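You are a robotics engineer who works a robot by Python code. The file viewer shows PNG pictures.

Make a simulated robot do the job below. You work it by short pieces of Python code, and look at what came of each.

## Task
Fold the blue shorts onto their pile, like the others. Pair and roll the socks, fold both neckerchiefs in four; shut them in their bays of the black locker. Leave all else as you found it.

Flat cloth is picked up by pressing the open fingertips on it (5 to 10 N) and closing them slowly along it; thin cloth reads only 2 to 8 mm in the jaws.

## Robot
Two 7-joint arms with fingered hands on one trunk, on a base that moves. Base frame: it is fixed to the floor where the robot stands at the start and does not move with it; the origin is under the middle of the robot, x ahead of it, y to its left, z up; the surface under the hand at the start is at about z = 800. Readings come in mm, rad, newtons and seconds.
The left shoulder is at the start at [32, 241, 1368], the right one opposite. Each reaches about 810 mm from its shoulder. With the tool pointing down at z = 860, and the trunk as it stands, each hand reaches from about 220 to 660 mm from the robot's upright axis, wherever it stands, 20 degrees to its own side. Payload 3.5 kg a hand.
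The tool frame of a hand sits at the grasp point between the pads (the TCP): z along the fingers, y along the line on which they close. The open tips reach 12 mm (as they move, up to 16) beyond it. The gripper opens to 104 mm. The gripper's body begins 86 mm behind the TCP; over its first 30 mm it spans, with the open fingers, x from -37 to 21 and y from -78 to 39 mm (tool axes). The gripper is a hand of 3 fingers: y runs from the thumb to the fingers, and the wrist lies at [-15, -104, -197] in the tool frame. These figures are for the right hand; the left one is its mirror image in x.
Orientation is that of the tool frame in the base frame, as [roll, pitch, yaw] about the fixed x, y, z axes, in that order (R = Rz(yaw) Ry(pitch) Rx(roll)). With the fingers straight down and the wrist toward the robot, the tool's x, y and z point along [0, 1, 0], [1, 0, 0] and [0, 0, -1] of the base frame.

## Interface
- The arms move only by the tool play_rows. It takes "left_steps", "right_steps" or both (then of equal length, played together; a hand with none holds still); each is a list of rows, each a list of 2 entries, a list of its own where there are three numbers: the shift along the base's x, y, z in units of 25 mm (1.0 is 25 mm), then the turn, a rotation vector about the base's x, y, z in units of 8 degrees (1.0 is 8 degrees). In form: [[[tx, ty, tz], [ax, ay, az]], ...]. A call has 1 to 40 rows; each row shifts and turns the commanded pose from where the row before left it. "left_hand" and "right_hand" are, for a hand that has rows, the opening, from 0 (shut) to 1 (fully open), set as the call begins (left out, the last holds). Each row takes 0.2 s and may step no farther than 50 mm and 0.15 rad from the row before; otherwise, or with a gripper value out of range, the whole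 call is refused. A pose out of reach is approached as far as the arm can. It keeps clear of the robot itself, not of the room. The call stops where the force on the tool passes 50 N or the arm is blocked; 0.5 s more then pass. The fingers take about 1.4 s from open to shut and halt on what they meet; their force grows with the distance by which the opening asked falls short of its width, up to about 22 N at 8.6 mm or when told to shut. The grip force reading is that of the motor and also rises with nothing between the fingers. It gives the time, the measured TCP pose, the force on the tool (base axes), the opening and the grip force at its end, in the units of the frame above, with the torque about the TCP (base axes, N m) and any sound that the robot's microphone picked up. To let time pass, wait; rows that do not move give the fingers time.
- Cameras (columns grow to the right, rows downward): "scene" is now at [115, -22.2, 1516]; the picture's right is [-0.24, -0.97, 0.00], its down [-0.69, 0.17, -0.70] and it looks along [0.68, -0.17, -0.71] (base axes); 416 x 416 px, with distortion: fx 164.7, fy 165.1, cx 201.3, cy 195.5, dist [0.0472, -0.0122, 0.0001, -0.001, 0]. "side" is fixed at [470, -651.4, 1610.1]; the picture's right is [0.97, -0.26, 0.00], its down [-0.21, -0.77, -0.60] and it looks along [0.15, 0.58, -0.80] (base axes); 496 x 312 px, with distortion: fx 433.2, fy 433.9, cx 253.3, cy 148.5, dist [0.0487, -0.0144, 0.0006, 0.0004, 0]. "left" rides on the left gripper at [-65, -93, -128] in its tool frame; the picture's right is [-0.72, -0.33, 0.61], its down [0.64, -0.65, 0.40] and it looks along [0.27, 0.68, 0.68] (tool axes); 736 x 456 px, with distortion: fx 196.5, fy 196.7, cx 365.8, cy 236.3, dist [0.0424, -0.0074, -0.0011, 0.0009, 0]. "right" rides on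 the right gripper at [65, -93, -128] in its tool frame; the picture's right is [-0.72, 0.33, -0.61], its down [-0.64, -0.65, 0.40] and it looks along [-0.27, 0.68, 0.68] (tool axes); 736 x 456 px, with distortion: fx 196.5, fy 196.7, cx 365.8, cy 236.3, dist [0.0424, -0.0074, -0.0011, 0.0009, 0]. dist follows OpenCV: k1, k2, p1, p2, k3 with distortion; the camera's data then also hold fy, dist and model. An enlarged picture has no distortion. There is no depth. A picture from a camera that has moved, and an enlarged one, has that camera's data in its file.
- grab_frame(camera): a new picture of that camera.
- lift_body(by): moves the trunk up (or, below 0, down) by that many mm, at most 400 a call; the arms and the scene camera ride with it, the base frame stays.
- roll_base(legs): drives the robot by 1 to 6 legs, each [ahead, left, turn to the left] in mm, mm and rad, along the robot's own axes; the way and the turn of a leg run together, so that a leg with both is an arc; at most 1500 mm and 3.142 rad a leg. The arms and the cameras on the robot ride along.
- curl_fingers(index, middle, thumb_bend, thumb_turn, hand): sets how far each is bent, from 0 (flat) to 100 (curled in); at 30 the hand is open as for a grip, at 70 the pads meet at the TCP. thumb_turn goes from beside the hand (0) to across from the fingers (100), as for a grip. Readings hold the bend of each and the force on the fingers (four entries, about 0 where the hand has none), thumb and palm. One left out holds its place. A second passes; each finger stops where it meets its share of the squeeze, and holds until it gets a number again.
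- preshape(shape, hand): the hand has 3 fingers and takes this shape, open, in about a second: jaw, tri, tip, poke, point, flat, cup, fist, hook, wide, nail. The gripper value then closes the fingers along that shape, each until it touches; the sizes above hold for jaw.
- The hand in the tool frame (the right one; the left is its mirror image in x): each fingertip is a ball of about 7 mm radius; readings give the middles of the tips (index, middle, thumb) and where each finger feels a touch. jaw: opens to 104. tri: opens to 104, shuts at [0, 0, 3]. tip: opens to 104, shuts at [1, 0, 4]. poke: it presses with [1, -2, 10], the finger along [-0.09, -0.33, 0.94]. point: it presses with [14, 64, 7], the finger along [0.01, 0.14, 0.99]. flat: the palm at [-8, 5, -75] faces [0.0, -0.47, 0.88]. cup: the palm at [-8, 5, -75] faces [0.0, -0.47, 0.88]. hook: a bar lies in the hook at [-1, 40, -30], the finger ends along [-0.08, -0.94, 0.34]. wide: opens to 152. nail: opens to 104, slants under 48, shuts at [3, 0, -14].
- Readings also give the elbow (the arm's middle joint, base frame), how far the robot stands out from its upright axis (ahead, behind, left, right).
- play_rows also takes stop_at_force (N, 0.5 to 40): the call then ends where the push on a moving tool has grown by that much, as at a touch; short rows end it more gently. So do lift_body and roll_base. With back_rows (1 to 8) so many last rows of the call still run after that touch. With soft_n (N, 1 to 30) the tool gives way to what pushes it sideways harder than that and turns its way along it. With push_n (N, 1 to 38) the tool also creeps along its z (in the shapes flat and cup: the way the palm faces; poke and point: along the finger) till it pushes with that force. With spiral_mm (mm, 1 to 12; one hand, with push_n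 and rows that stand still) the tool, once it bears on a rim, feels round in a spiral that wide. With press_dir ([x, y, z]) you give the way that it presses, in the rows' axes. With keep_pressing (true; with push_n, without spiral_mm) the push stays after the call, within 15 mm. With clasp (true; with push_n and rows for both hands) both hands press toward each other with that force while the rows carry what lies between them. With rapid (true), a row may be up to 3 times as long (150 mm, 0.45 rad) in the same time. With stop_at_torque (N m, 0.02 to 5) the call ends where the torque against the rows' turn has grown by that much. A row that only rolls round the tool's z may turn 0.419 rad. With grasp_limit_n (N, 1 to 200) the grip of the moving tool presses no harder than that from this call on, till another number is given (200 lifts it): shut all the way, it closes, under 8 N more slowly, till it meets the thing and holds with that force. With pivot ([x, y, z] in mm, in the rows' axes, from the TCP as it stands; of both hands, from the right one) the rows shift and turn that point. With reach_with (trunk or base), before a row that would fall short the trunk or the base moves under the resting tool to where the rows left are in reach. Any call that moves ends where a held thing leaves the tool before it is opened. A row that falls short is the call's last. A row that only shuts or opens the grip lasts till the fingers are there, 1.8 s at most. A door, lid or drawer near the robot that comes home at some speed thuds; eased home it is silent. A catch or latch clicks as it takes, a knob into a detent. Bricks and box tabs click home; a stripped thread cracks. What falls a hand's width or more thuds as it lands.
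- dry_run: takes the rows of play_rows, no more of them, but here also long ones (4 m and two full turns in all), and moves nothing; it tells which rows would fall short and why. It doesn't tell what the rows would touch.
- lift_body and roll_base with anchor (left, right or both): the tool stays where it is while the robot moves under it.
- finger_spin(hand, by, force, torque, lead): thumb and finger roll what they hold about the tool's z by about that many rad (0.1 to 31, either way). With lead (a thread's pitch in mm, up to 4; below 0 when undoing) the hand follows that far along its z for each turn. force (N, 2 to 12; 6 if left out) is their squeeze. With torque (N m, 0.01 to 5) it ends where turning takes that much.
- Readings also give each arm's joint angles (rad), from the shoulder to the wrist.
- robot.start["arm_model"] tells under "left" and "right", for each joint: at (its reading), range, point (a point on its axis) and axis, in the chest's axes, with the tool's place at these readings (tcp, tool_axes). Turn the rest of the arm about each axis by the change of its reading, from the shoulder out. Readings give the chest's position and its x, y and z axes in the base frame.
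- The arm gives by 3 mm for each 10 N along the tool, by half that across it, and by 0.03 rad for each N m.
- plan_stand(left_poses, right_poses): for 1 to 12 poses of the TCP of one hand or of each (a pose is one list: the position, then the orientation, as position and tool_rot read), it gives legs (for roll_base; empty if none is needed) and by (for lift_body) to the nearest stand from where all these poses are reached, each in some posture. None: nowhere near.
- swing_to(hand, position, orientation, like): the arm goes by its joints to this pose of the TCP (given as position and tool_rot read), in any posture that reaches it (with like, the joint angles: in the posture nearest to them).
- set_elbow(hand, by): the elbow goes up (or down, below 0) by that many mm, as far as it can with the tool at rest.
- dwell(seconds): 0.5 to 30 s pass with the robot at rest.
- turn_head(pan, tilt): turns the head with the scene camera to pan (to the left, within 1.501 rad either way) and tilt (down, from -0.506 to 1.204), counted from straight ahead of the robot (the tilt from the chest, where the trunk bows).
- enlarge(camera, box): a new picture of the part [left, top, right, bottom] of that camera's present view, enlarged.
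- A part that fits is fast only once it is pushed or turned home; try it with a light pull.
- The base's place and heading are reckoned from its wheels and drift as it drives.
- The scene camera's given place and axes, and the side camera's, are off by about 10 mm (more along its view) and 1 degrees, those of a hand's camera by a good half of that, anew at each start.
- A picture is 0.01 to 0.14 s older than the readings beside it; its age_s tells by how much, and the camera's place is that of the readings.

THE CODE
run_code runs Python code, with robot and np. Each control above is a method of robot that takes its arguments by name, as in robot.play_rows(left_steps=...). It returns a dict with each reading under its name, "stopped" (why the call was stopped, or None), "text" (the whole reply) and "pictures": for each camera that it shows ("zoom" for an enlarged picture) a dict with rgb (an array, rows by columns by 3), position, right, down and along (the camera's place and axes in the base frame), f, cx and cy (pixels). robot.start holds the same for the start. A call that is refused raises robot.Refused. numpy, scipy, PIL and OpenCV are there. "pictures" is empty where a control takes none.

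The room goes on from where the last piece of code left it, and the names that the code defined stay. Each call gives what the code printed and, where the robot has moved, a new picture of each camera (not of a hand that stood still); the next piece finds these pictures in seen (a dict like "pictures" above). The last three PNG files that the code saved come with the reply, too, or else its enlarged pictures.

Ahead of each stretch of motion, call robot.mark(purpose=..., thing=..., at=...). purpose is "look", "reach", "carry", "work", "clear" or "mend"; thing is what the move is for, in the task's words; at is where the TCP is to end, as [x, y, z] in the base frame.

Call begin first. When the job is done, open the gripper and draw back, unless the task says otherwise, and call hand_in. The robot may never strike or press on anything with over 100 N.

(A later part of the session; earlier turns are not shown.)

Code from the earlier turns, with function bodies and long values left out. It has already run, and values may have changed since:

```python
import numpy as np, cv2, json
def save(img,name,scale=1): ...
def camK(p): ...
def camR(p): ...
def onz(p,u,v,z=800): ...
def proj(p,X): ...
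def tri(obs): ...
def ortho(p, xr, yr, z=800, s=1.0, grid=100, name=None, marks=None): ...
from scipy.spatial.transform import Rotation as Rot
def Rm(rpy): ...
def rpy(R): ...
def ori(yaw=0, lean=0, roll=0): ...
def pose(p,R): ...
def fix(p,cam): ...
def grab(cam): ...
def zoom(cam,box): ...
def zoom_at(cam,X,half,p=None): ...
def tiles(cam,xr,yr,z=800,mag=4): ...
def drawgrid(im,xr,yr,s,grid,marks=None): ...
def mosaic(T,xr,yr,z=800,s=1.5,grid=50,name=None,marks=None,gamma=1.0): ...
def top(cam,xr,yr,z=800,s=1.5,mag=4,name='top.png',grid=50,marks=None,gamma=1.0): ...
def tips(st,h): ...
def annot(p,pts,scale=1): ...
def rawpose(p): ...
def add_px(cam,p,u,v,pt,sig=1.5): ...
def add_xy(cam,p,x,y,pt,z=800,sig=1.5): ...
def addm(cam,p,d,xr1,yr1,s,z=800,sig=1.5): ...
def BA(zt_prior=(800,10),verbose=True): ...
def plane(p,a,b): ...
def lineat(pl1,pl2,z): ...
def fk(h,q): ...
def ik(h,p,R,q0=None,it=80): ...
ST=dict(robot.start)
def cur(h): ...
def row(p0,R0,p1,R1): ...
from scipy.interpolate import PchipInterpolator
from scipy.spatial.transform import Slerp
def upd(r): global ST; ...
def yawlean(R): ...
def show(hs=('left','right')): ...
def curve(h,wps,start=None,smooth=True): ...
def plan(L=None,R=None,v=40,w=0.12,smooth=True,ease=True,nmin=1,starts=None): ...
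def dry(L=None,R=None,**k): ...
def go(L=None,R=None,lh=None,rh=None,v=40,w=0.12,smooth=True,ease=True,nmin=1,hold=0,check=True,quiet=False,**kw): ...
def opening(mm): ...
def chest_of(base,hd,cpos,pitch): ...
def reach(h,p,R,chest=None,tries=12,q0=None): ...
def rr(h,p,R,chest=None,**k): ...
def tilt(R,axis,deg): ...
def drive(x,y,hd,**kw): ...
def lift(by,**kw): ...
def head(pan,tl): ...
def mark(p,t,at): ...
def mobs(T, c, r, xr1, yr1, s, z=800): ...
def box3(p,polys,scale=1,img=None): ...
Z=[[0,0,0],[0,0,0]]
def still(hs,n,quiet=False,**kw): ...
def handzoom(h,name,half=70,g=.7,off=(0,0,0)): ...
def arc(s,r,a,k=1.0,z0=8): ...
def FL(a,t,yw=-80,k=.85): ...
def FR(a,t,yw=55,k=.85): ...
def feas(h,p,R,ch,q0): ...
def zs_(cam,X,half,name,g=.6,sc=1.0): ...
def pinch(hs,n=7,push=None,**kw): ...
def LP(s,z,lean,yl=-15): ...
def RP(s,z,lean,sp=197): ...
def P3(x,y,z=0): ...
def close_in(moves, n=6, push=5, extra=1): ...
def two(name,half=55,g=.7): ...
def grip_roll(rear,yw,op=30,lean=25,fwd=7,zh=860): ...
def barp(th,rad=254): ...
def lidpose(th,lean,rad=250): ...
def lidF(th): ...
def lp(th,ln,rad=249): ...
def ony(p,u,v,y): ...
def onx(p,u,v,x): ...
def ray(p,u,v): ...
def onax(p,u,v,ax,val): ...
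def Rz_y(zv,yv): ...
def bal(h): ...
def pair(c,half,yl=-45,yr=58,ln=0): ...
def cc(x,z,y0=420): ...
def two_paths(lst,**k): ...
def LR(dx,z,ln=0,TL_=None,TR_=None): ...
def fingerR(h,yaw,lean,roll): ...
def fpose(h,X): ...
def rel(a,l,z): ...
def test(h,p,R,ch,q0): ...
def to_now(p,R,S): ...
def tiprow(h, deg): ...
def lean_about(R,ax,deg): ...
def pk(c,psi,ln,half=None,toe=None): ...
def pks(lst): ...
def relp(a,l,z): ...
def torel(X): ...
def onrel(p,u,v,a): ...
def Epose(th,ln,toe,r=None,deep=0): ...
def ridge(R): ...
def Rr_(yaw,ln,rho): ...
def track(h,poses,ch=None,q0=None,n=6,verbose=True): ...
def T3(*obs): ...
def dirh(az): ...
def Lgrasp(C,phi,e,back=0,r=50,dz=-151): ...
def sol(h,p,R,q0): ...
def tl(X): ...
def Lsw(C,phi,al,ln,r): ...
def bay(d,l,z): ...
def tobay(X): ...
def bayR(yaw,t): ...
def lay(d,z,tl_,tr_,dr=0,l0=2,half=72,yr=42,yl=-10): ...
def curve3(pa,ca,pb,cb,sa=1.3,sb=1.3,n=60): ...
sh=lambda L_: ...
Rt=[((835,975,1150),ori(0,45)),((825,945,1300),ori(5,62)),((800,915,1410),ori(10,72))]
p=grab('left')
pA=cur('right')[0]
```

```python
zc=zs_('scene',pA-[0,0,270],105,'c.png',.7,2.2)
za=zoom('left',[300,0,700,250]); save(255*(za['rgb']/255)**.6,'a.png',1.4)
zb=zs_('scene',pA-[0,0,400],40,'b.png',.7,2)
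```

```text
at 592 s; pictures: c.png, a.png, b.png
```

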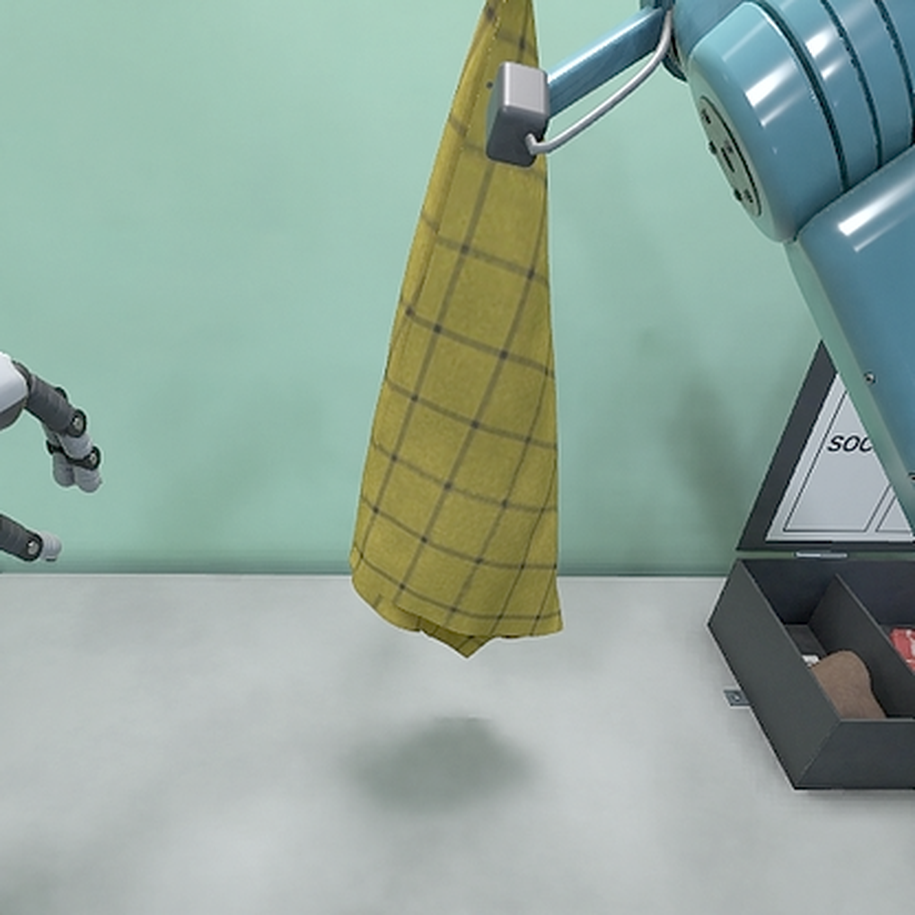

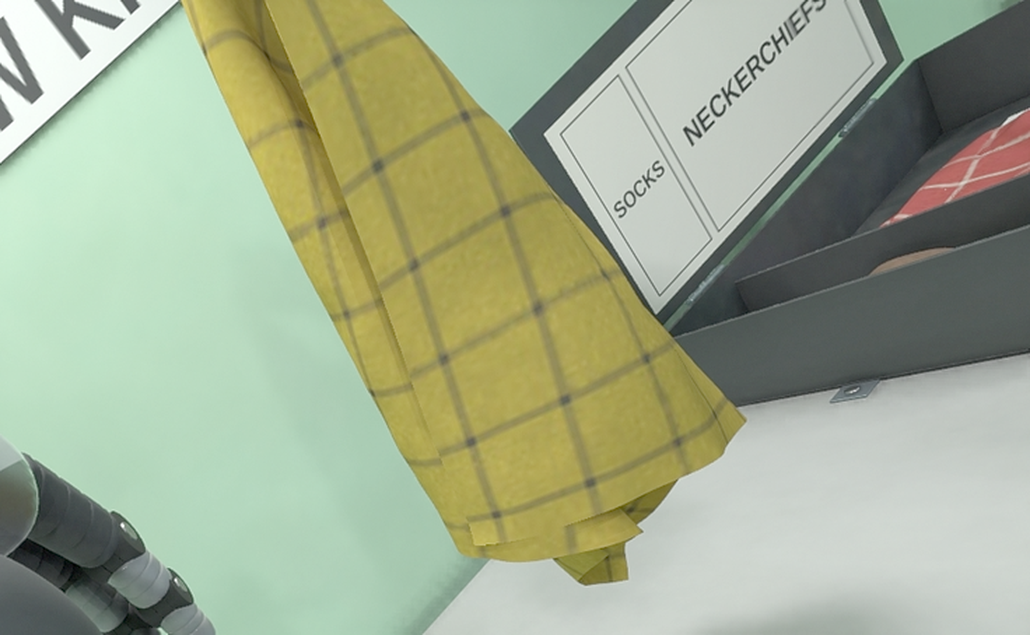

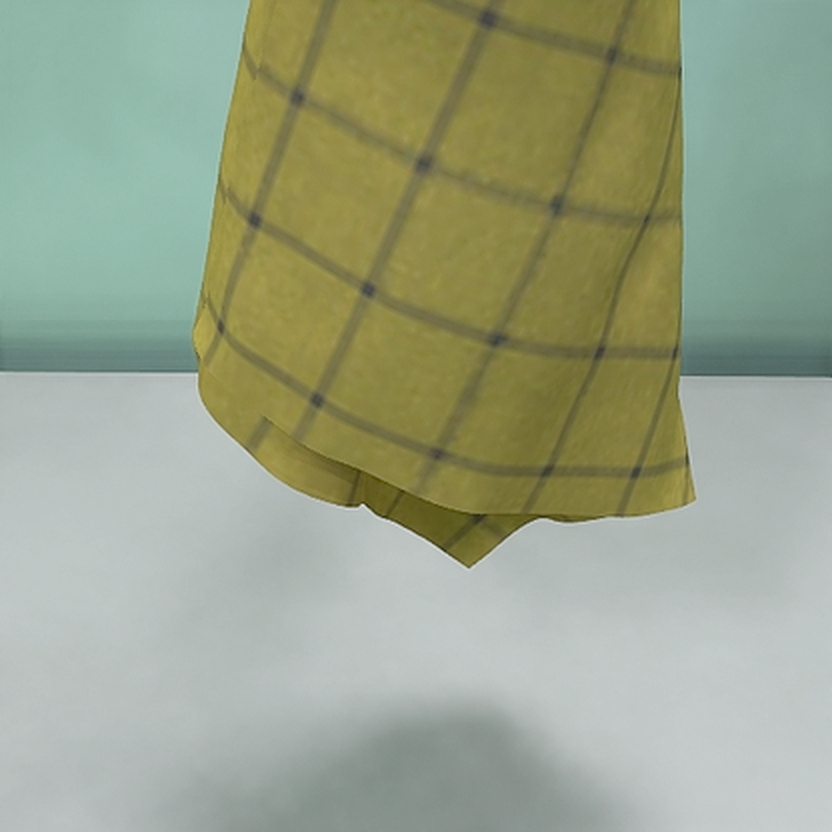

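```python
bx,by,bh=ST['robot x, y, heading']; hd=np.degrees(bh)
fw=np.array([np.cos(bh),np.sin(bh),0]); lf=np.array([-np.sin(bh),np.cos(bh),0]); B3=np.c_[fw,lf,[0,0,1]]
pA,RA=cur('right'); print(torel(pA))
A2=relp(540,-50,1400); RA2=Rot.from_euler('z',58,degrees=True).as_matrix()@RA
RLs=Rz_y(B3@np.array([0.05,-.95,-.3]),fw); Ls=relp(560,190,1150)
track('right',[(A2,RA2)],n=10); track('left',[(Ls,RLs)],n=10)
dry([(Ls,RLs)],[(A2,RA2)],v=10,w=.06)
```

```text
[ 655.4  -72.4 1411.1]
   r err 0 [2.18, 0.78, -1.94, 1.61, 0.99, 0.58, 1.02] marg 0.63 j3 elbow [263, -435, 1352]
   l err 0 [0.68, 0.81, -0.3, 1.75, 1.61, -0.83, 0.79] marg 0.76 j4 elbow [199, 451, 1083]
24 rows: every row is in reach
at 592 s; pictures: scene, side
```

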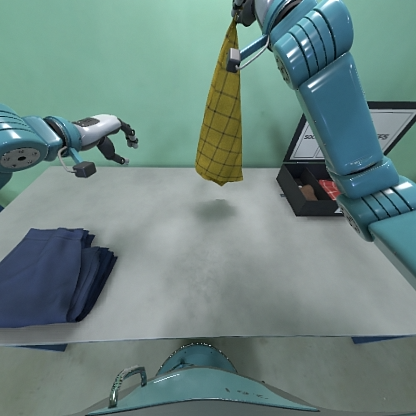

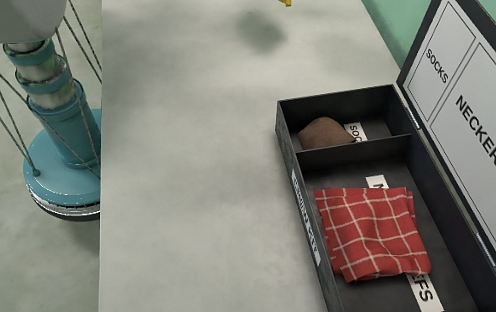

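```python
def gos(L=None,R=None,N=20,lh=None,rh=None,hold=0,quiet=False,**kw):
    C={h:curve(h,x,None) for h,x in(('left',L),('right',R)) if x}
    same=len({len(c[0]) for c in C.values()})==1
    sl=lambda c: np.maximum(np.linalg.norm(np.diff(c[0],axis=0),axis=1)/40,(c[1][1:]*c[1][:-1].inv()).magnitude()/.12)+1e-3
    t=np.linspace(0,1,N+1); s_=np.clip((1-np.cos(np.pi*t))/2,0,1); args={}
    for h,c in C.items():
        d_=np.max([sl(k_) for k_ in C.values()],0) if same else sl(c); k_=np.r_[0,np.cumsum(d_)]; k_/=k_[-1]
        P=PchipInterpolator(k_,c[0])(s_) if len(k_)>2 else c[0][0]+np.outer(s_,c[0][1]-c[0][0]); Q=Slerp(k_,c[1])(s_).as_matrix()
        args[h+'_steps']=[row(P[i],Q[i],P[i+1],Q[i+1]) for i in range(N)]+[Z]*hold
    t=robot.dry_run(**args)['text']
    if 'would fall short' in t or 'refus' in t: raise RuntimeError('not run: '+t)
    if lh is not None: args['left_hand']=lh
    if rh is not None: args['right_hand']=rh
    r=upd(robot.play_rows(**args,**kw))
    if not quiet: show(list(C))
    return r
mark('reach','yellow neckerchief: its next corner',Ls)
gos([(Ls,RLs)],[(A2,RA2)],N=17,lh=opening(30))
```

```text
t 595.6 stopped: None base [102.4, 421.3, -0.061] chest [138.9, 418.7, 1248.6]
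left [ 671.9  577.  1149.1] yaw -1 z [-0.01, -0.95, -0.3] F [0.5, 0.2, 0.1] w 29.8 gf 0.1 ff [0.0, 0.0, 0.1, 0.0, 0.0, 0.0] q [0.681, 0.801, -0.295, 1.747, 1.613, -0.838, 0.78]
right [ 635.8  339.1 1402.2] yaw 67 z [0.36, 0.88, -0.31] F [0.2, 0.7, -0.2] w 0.1 gf 21.5 ff [0.0, 0.1, 0.0, 0.0, 0.1, 0.0] q [2.145, 0.789, -1.881, 1.611, 0.949, 0.552, 1.045]
["left joints allow a turn about the tool's z of: [1.92, -2.269]", "right joints allow a turn about the tool's z of: [0.349, -4.538]"]
at 596 s; pictures: scene, right, left, side
```

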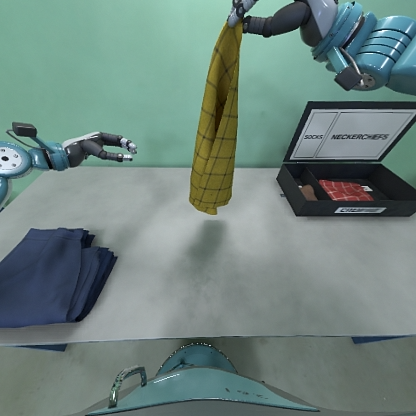

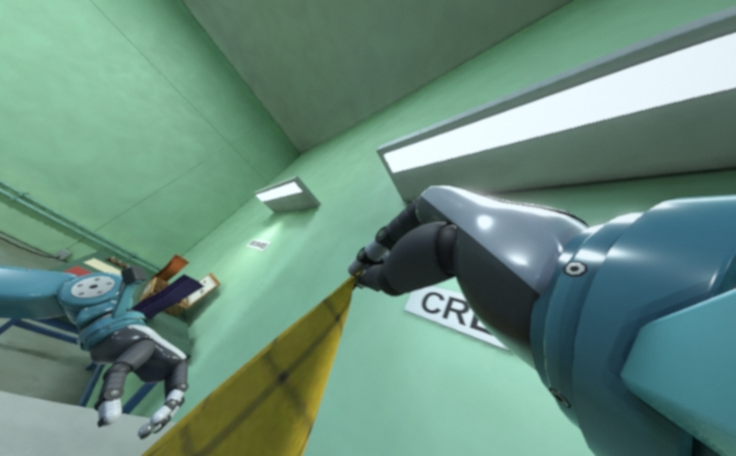

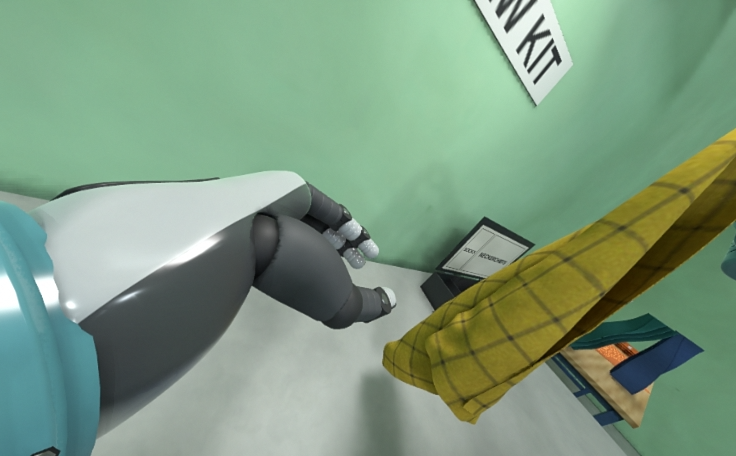

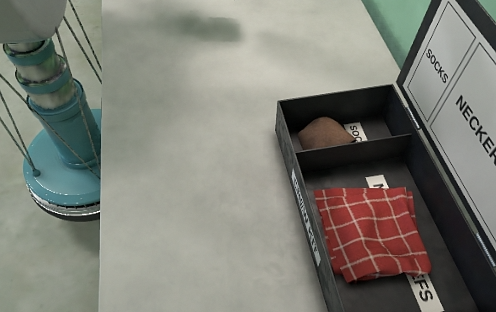

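```python
pA=cur('right')[0]
zc=zs_('scene',pA-[0,0,270],105,'c.png',.7,2.2)
p=grab('left'); save(255*(p['rgb']/255)**.6,'a.png',1.4)
zb=zs_('scene',pA-[0,0,390],42,'b.png',.7,2)
```

```text
at 600 s; pictures: c.png, a.png, b.png
```

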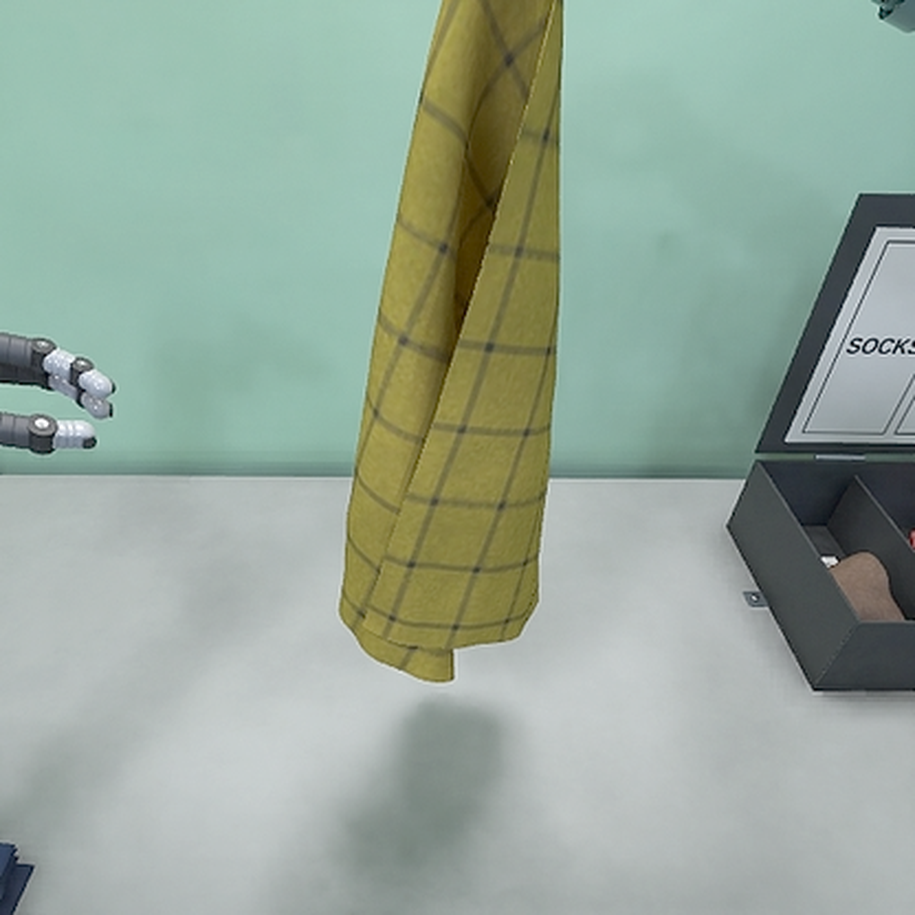

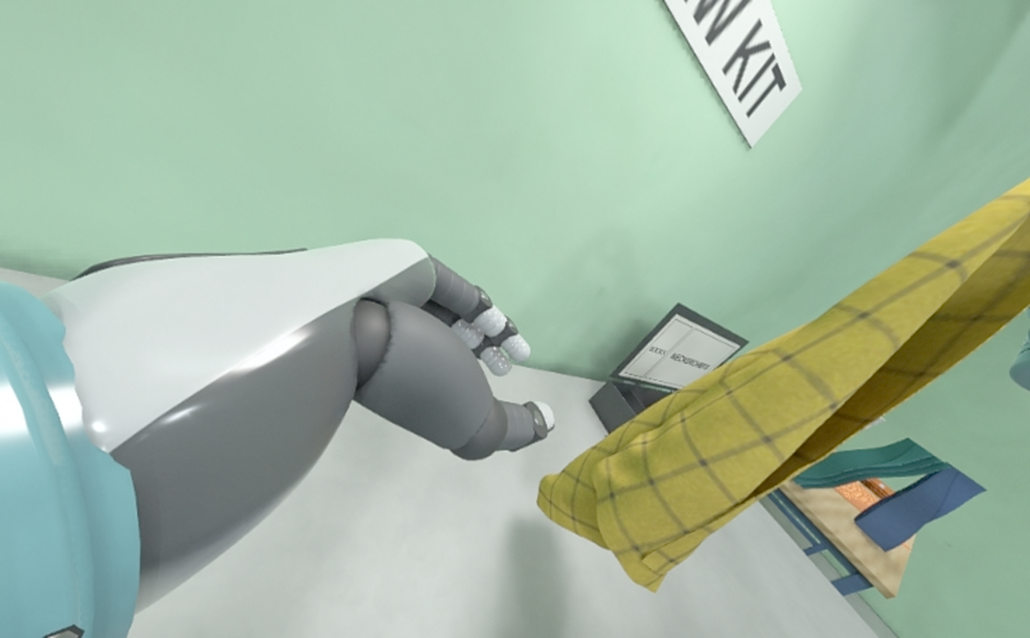

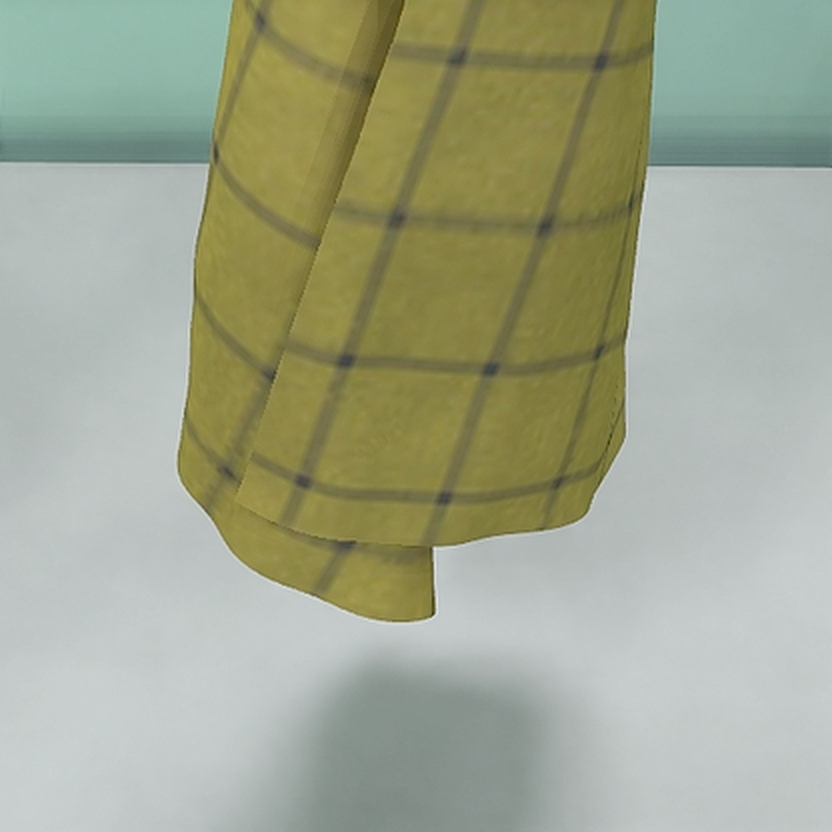

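```python
za=zoom('left',[400,230,736,438]); save(255*(za['rgb']/255)**.55,'a.png',1.4)
zc=zs_('scene',pA-[0,0,270],105,'c.png',.7,2.2)
zd=zoom('scene',[205,0,275,70]); save(255*(zd['rgb']/255)**.7,'b.png',2)
print(proj(zd,tips(ST,'right'))*2, proj(zc,tips(ST,'left'))*2.2)
```

```text
[[261.  178.8]
 [267.4 156. ]
 [270.  214.8]] [[ 88.4 381.8]
 [ 88.2 401.6]
 [ 69.  427.1]]
at 604 s; pictures: a.png, c.png, b.png
```

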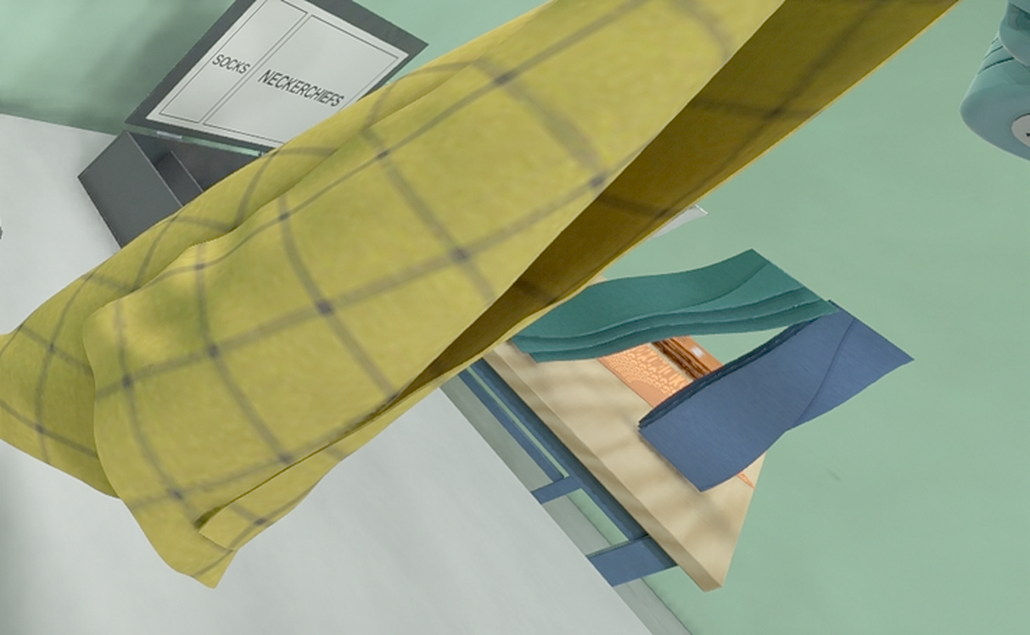

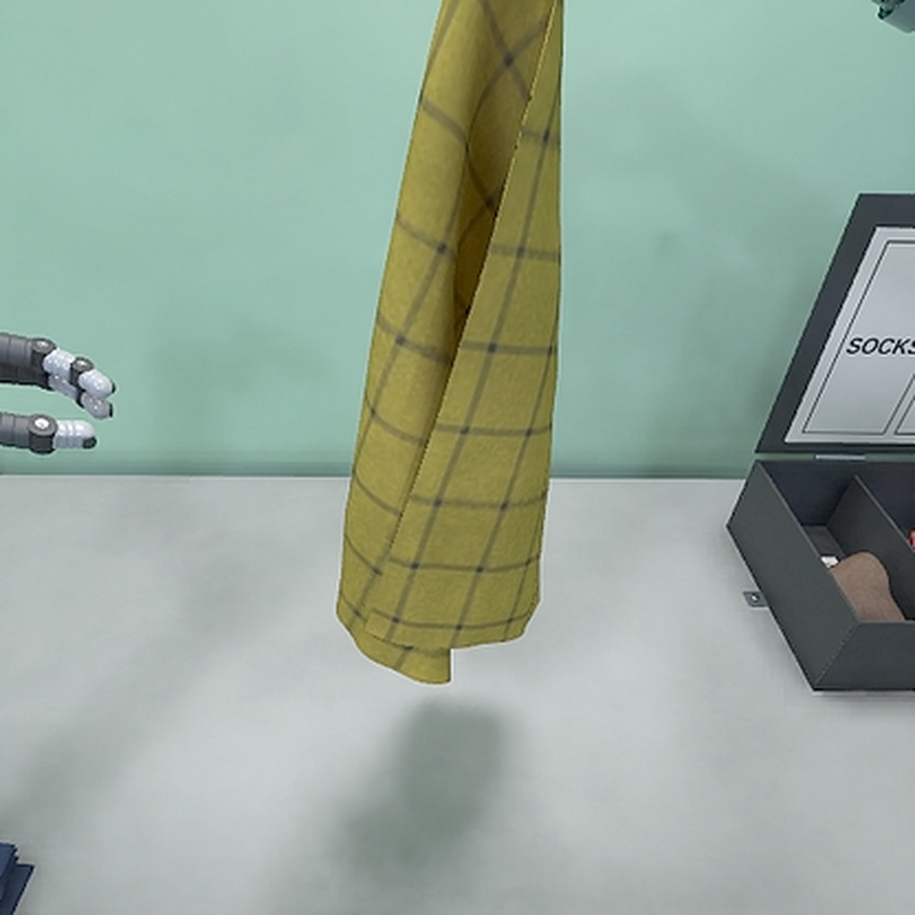

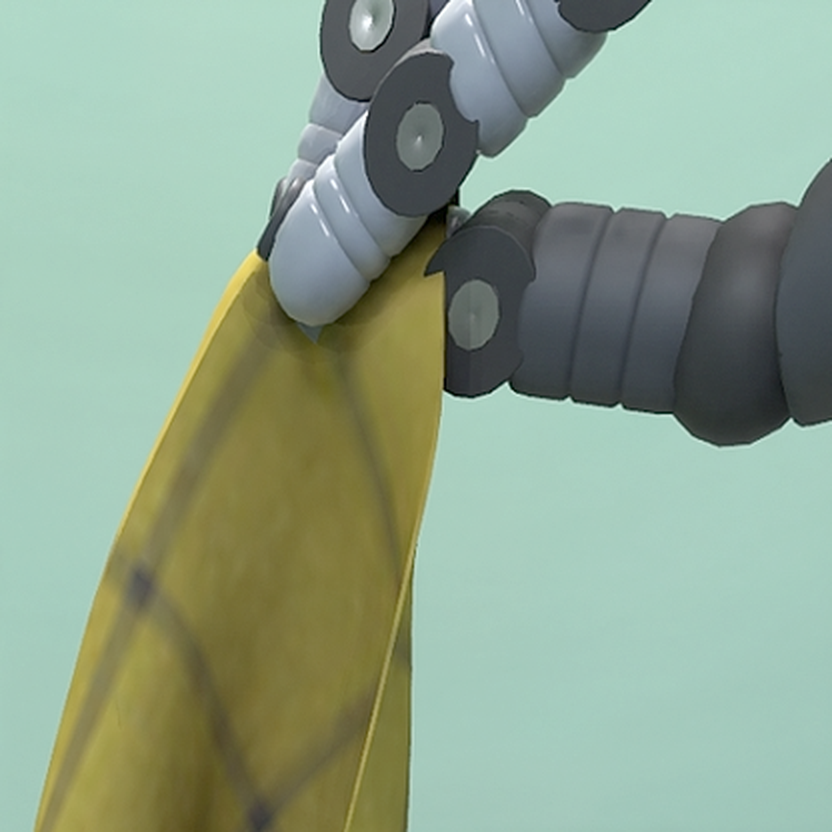

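```python
bs=np.array([14,8])
def curveR(pa,ca,pb,cb,sa,sb,n=80):
    cb=np.array(cb,float); t=np.r_[0,np.cumsum(np.linalg.norm(np.diff(cb,axis=0),axis=1))]
    dense=np.stack([PchipInterpolator(t,cb[:,i])(np.linspace(0,t[-1],n)) for i in (0,1)],1); out=[]
    for u_,v_ in ca:
        best=min((tri([(pa,u_/sa,v_/sa),(pb,a/sb,b/sb)]) for a,b in dense),key=lambda r:r[1][0]); out.append(best[0])
        print((int(u_),int(v_)),torel(best[0]).round(),best[1][0],'from A',round(np.linalg.norm(best[0]-pA)))
    return np.array(out)
sc=[(521,130),(489,249),(460,343),(434,427),(409,496),(387,561),(369,617),(364,636)]
E=curveR(zc,[np.array(x)-bs for x in sc],za,[(1000,-32),(960,0),(800,130),(705,195),(600,270),(520,322),(420,385),(330,440),(270,482),(198,530),(180,542)],2.2,1.4)
print('corner',T3((zc,(364-bs[0])/2.2,(636-bs[1])/2.2),(za,198/1.4,530/1.4)))
print('flute crossings')
for a,b in (((441,248),(598,182)),((400,340),(460,256)),((373,411),(324,305)),((377,570),(286,458)),((361,618),(176,494)),((450,683),(215,587))):
    print(T3((zc,(a[0]-bs[0])/2.2,(a[1]-bs[1])/2.2),(za,b[0]/1.4,b[1]/1.4)))
print(torel(pA))
```

```text
(507, 122) [ 506.  -53. 1313.] 0.5 from A 94
(475, 241) [ 498.  -43. 1270.] 0.5 from A 138
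(446, 335) [ 494.  -33. 1228.] 0.4 from A 181
(420, 419) [ 490.  -22. 1184.] 0.7 from A 225
(395, 488) [ 487.   -9. 1141.] 0.4 from A 269
(373, 553) [ 484.    4. 1094.] 0.5 from A 317
(355, 609) [ 480.   15. 1050.] 0.1 from A 363
(350, 628) [ 478.   19. 1034.] 0.2 from A 379
corner (array([ 477.,   17., 1040.]), [3.6, 3.6])
flute crossings
(array([ 516.,  -23., 1244.]), [18.8, 18.8])
(array([ 517.,   -1., 1199.]), [17.4, 17.4])
(array([ 524.,   15., 1155.]), [15.9, 15.9])
(array([ 485.,    9., 1088.]), [1.3, 1.3])
(array([ 490.,   20., 1042.]), [2.3, 2.3])
(array([464., -38., 999.]), [2.5, 2.5])
[ 537.4  -49.5 1402.2]
at 604 s; pictures: none, as the robot has not moved
```

```python
RLe=Rz_y(dirh(-58),dirh(32)); print((B3.T@RLe).round(2))
P1=relp(478,5,1228)
track('left',[(relp(490,110,1195),RLe),(P1,RLe),(relp(486,-58,1228),RLe),(relp(442,-11,1056),RLe)])
go([(relp(495,115,1190),Rz_y(dirh(-72)+[0,0,-.12],dirh(18))),(P1,RLe)],lh=opening(24),v=20,w=.08,hold=1)
pL=cur('left')[0]
za=zs_('left',relp(495,-30,1220),100,'a.png',.55,1.3)
zc=zs_('scene',relp(495,-20,1220),45,'c.png',.7,2)
print(proj(zc,tips(ST,'left'))*2,proj(za,tips(ST,'left'))*1.3, proj(za,E[1:5])*1.3,sep='\n')
```

```text
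[[ 0.   0.8  0.5]
 [ 0.   0.5 -0.8]
 [-1.   0.   0. ]]
   l err 0 [0.31, 0.35, -0.25, 2.46, 0.2, -0.96, 1.85] marg 0.05 j4 elbow [146, 337, 974]
   l err 0 [0.47, 0.02, -0.56, 2.41, -0.17, -1.2, 1.85] marg 0.10 j4 elbow [191, 230, 975]
   l err 0 [0.51, -0.13, -0.69, 2.25, -0.35, -1.16, 1.88] marg 0.26 j4 elbow [195, 181, 984]
   l err 0 [-0.02, 0.14, -0.65, 2.21, -0.6, -0.54, 2.14] marg 0.31 j4 elbow [44, 266, 945]
t 611.2 stopped: None base [102.4, 421.3, -0.061] chest [138.8, 418.8, 1248.6]
left [ 581.8  397.1 1228.9] yaw 29 z [0.48, -0.88, 0.0] F [0.9, 1.0, 0.0] w 23.4 gf 0.0 ff [0.0, 0.0, 0.0, 0.0, 0.1, 0.0] q [0.579, 0.166, -0.651, 2.409, -0.183, -1.23, 2.051]
["left joints allow a turn about the tool's z of: [5.76, -1.396]"]
[[280.1 338.1]
 [280.3 410.3]
 [366.2 432.9]]
[[430.3 173.1]
 [385.7 206.6]
 [460.5 296.5]]
[[638.6 228.6]
 [508.  293. ]
 [380.6 355.4]
 [259.5 406.8]]
at 612 s; pictures: scene, left, side, a.png, c.png
```

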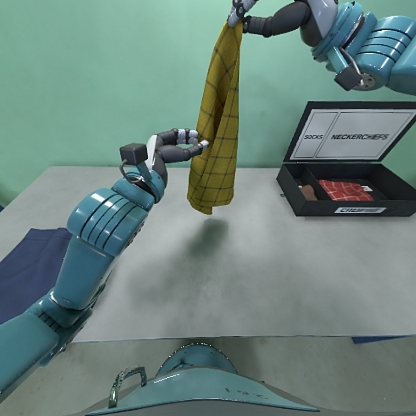

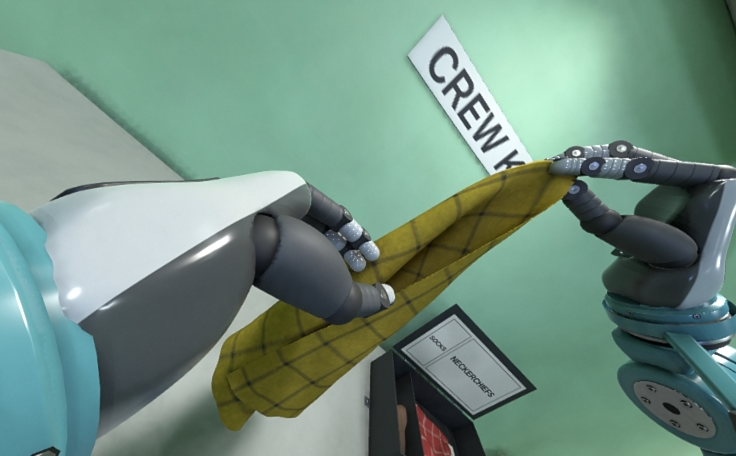

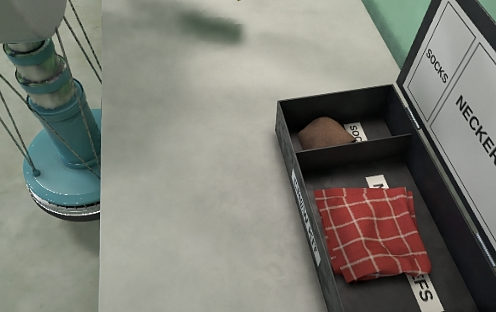

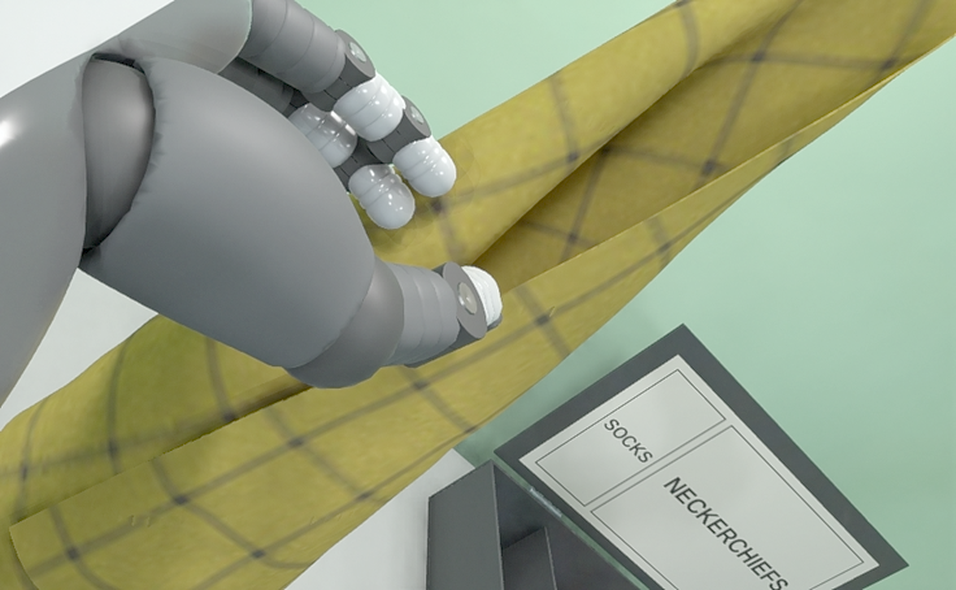

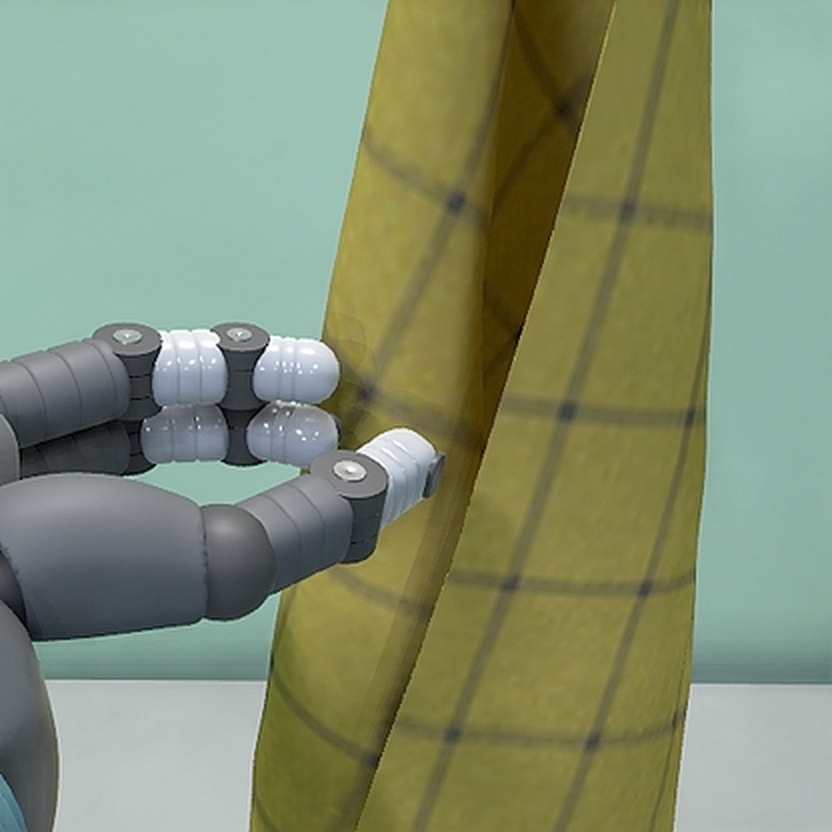

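```python
go([(relp(485,-22,1246),RLe),(relp(489,-66,1250),RLe)],v=11,hold=1)
za=zs_('left',cur('left')[0],90,'a.png',.55,1.3)
zc=zs_('scene',relp(495,-30,1220),50,'c.png',.7,2)
```

```text
t 617.8 stopped: None base [102.4, 421.3, -0.061] chest [138.8, 418.7, 1248.7]
left [ 585.8  325.3 1249.6] yaw 28 z [0.48, -0.88, 0.0] F [0.3, 1.1, 0.6] w 23.4 gf 0.0 ff [0.0, 0.1, 0.1, 0.0, 0.0, 0.0] q [0.873, 0.115, -0.916, 2.229, -0.276, -1.349, 2.316]
["left joints allow a turn about the tool's z of: [6.283, -1.222]"]
at 618 s; pictures: scene, left, side, a.png, c.png
```

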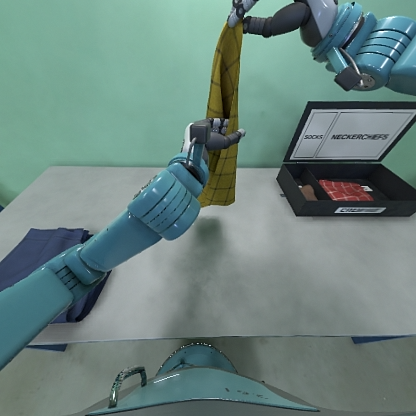

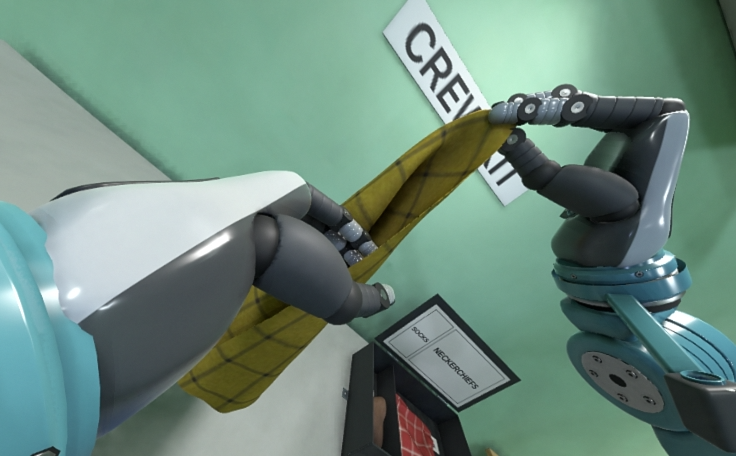

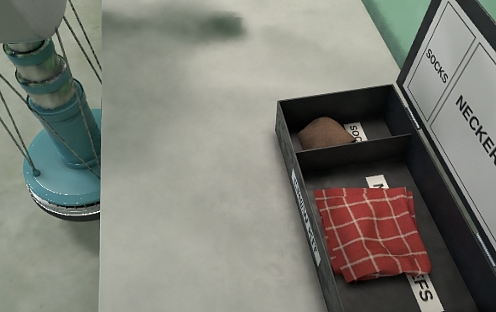

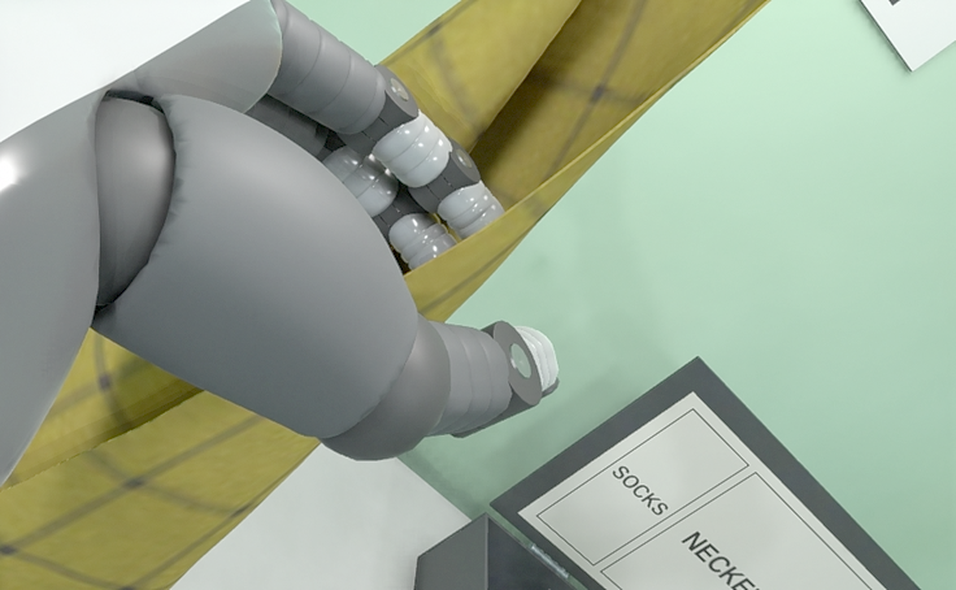

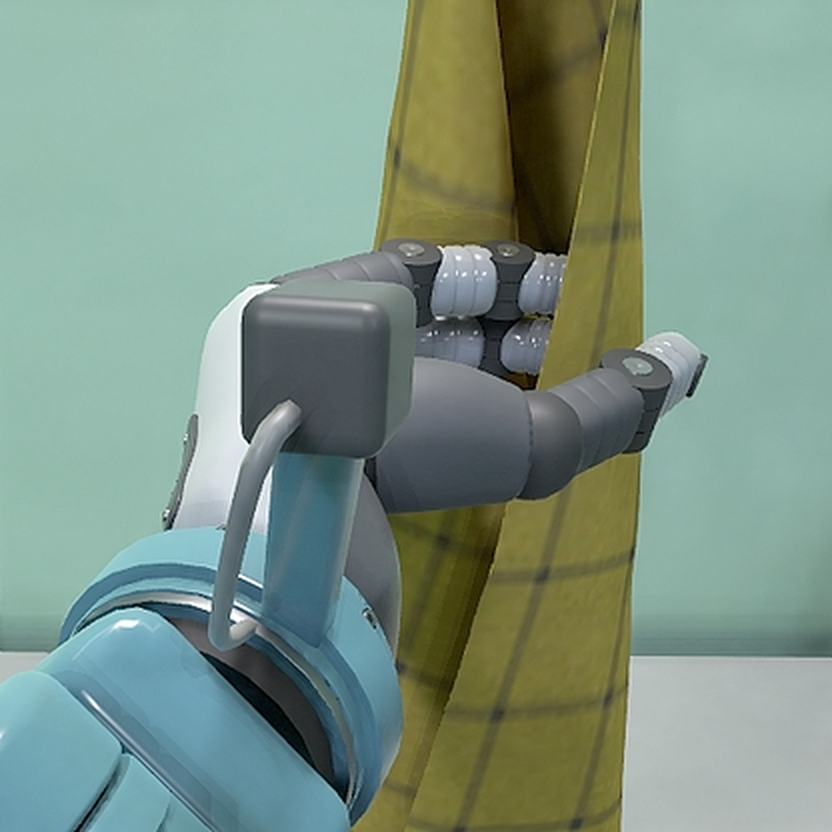

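```python
go([(relp(478,-68,1215),RLe),(relp(462,-55,1150),RLe),(relp(451,-36,1095),RLe)],v=14,hold=1)
za=zs_('left',cur('left')[0]-[0,0,20],100,'a.png',.55,1.3)
zc=zs_('scene',relp(480,-20,1080),50,'c.png',.7,2)
```

```text
t 624.7 stopped: None base [102.4, 421.3, -0.061] chest [138.9, 418.6, 1248.1]
left [ 551.3  358.6 1095. ] yaw 28 z [0.47, -0.88, 0.0] F [0.3, 0.2, -0.6] w 23.4 gf 0.0 ff [0.1, 0.0, 0.1, 0.0, 0.0, 0.0] q [0.466, 0.367, -1.061, 2.224, -0.695, -1.0, 2.599]
["left joints allow a turn about the tool's z of: [5.236, -1.745]"]
at 625 s; pictures: scene, left, side, a.png, c.png
```

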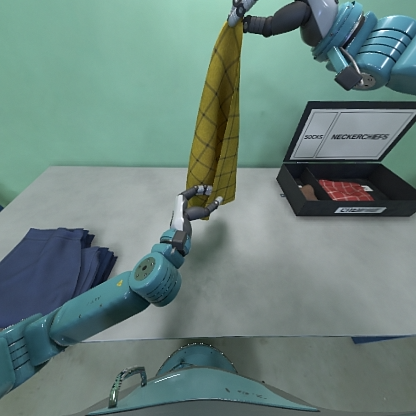

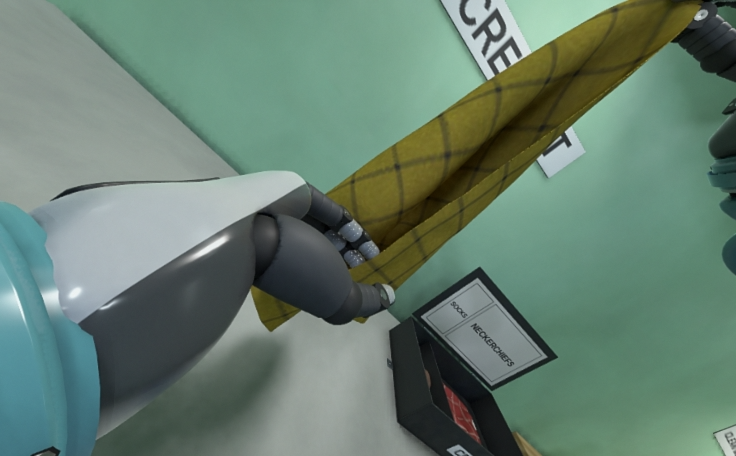

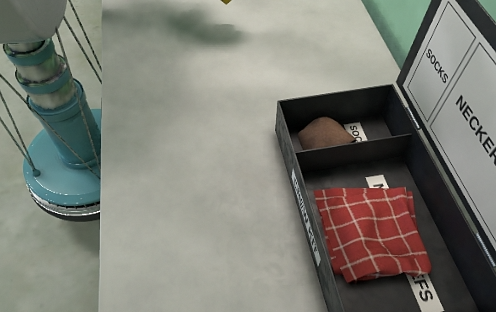

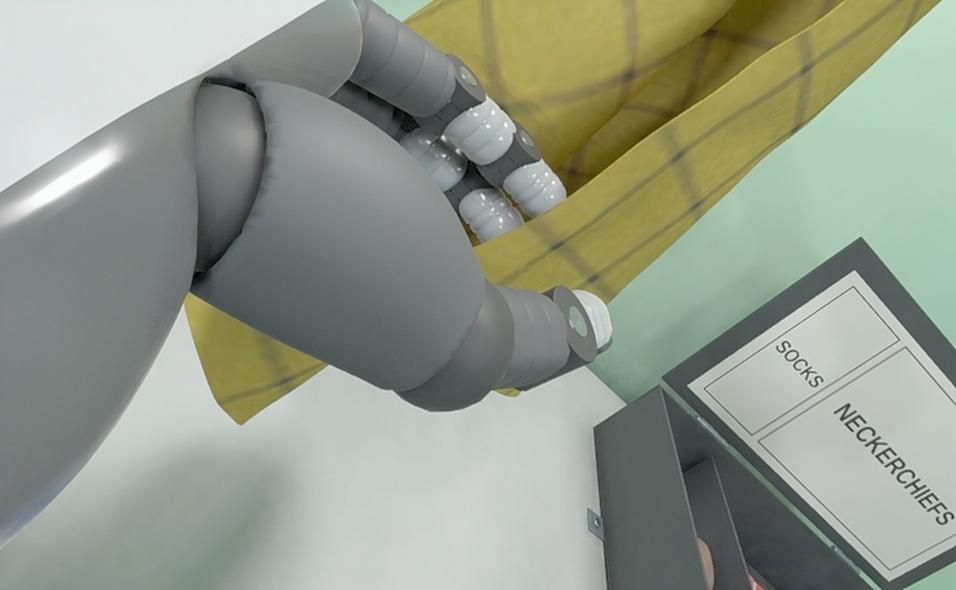

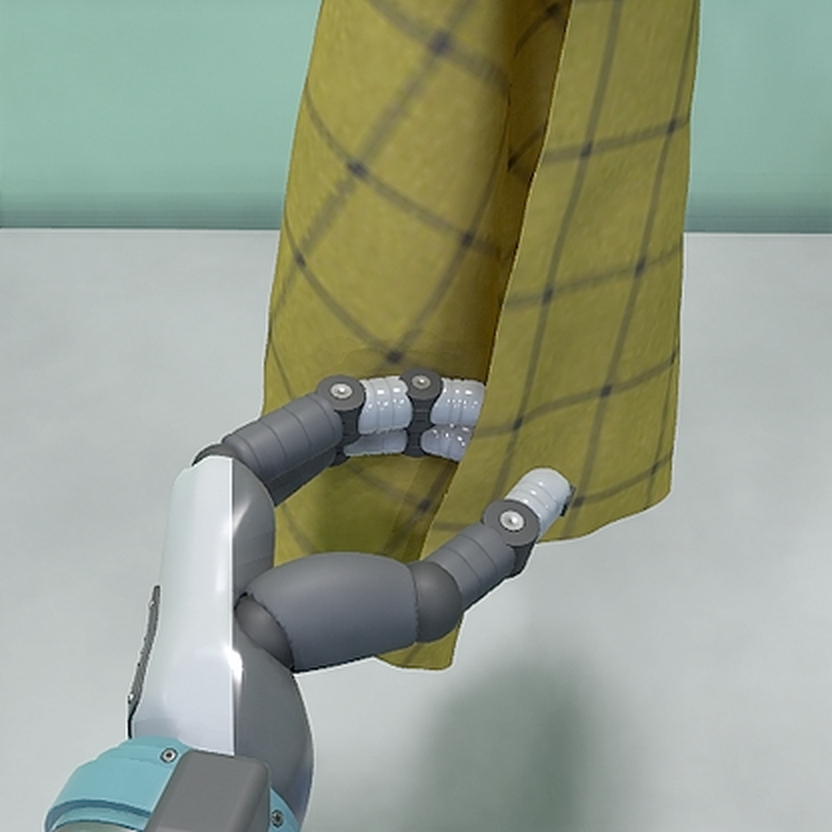

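```python
go([(relp(447,-45,1078),RLe),(relp(442,-45,1059),RLe)],v=8,hold=1)
za=zs_('left',cur('left')[0]-[0,0,10],80,'a.png',.55,1.3)
zc=zs_('scene',relp(460,-30,1060),35,'c.png',.7,2)
zb=zs_('right',cur('left')[0],50,'b.png',.6,1.3)
```

```text
t 627.8 stopped: None base [102.4, 421.3, -0.061] chest [138.9, 418.6, 1248.2]
left [ 538.5  348.2 1060.9] yaw 29 z [0.48, -0.88, 0.0] F [0.4, -0.4, -0.2] w 23.4 gf 0.0 ff [0.0, 0.0, 0.0, 0.0, 0.0, 0.0] q [0.394, 0.349, -1.11, 2.147, -0.848, -0.956, 2.697]
["left joints allow a turn about the tool's z of: [5.061, -1.92]"]
at 628 s; pictures: scene, left, side, a.png, c.png, b.png
```

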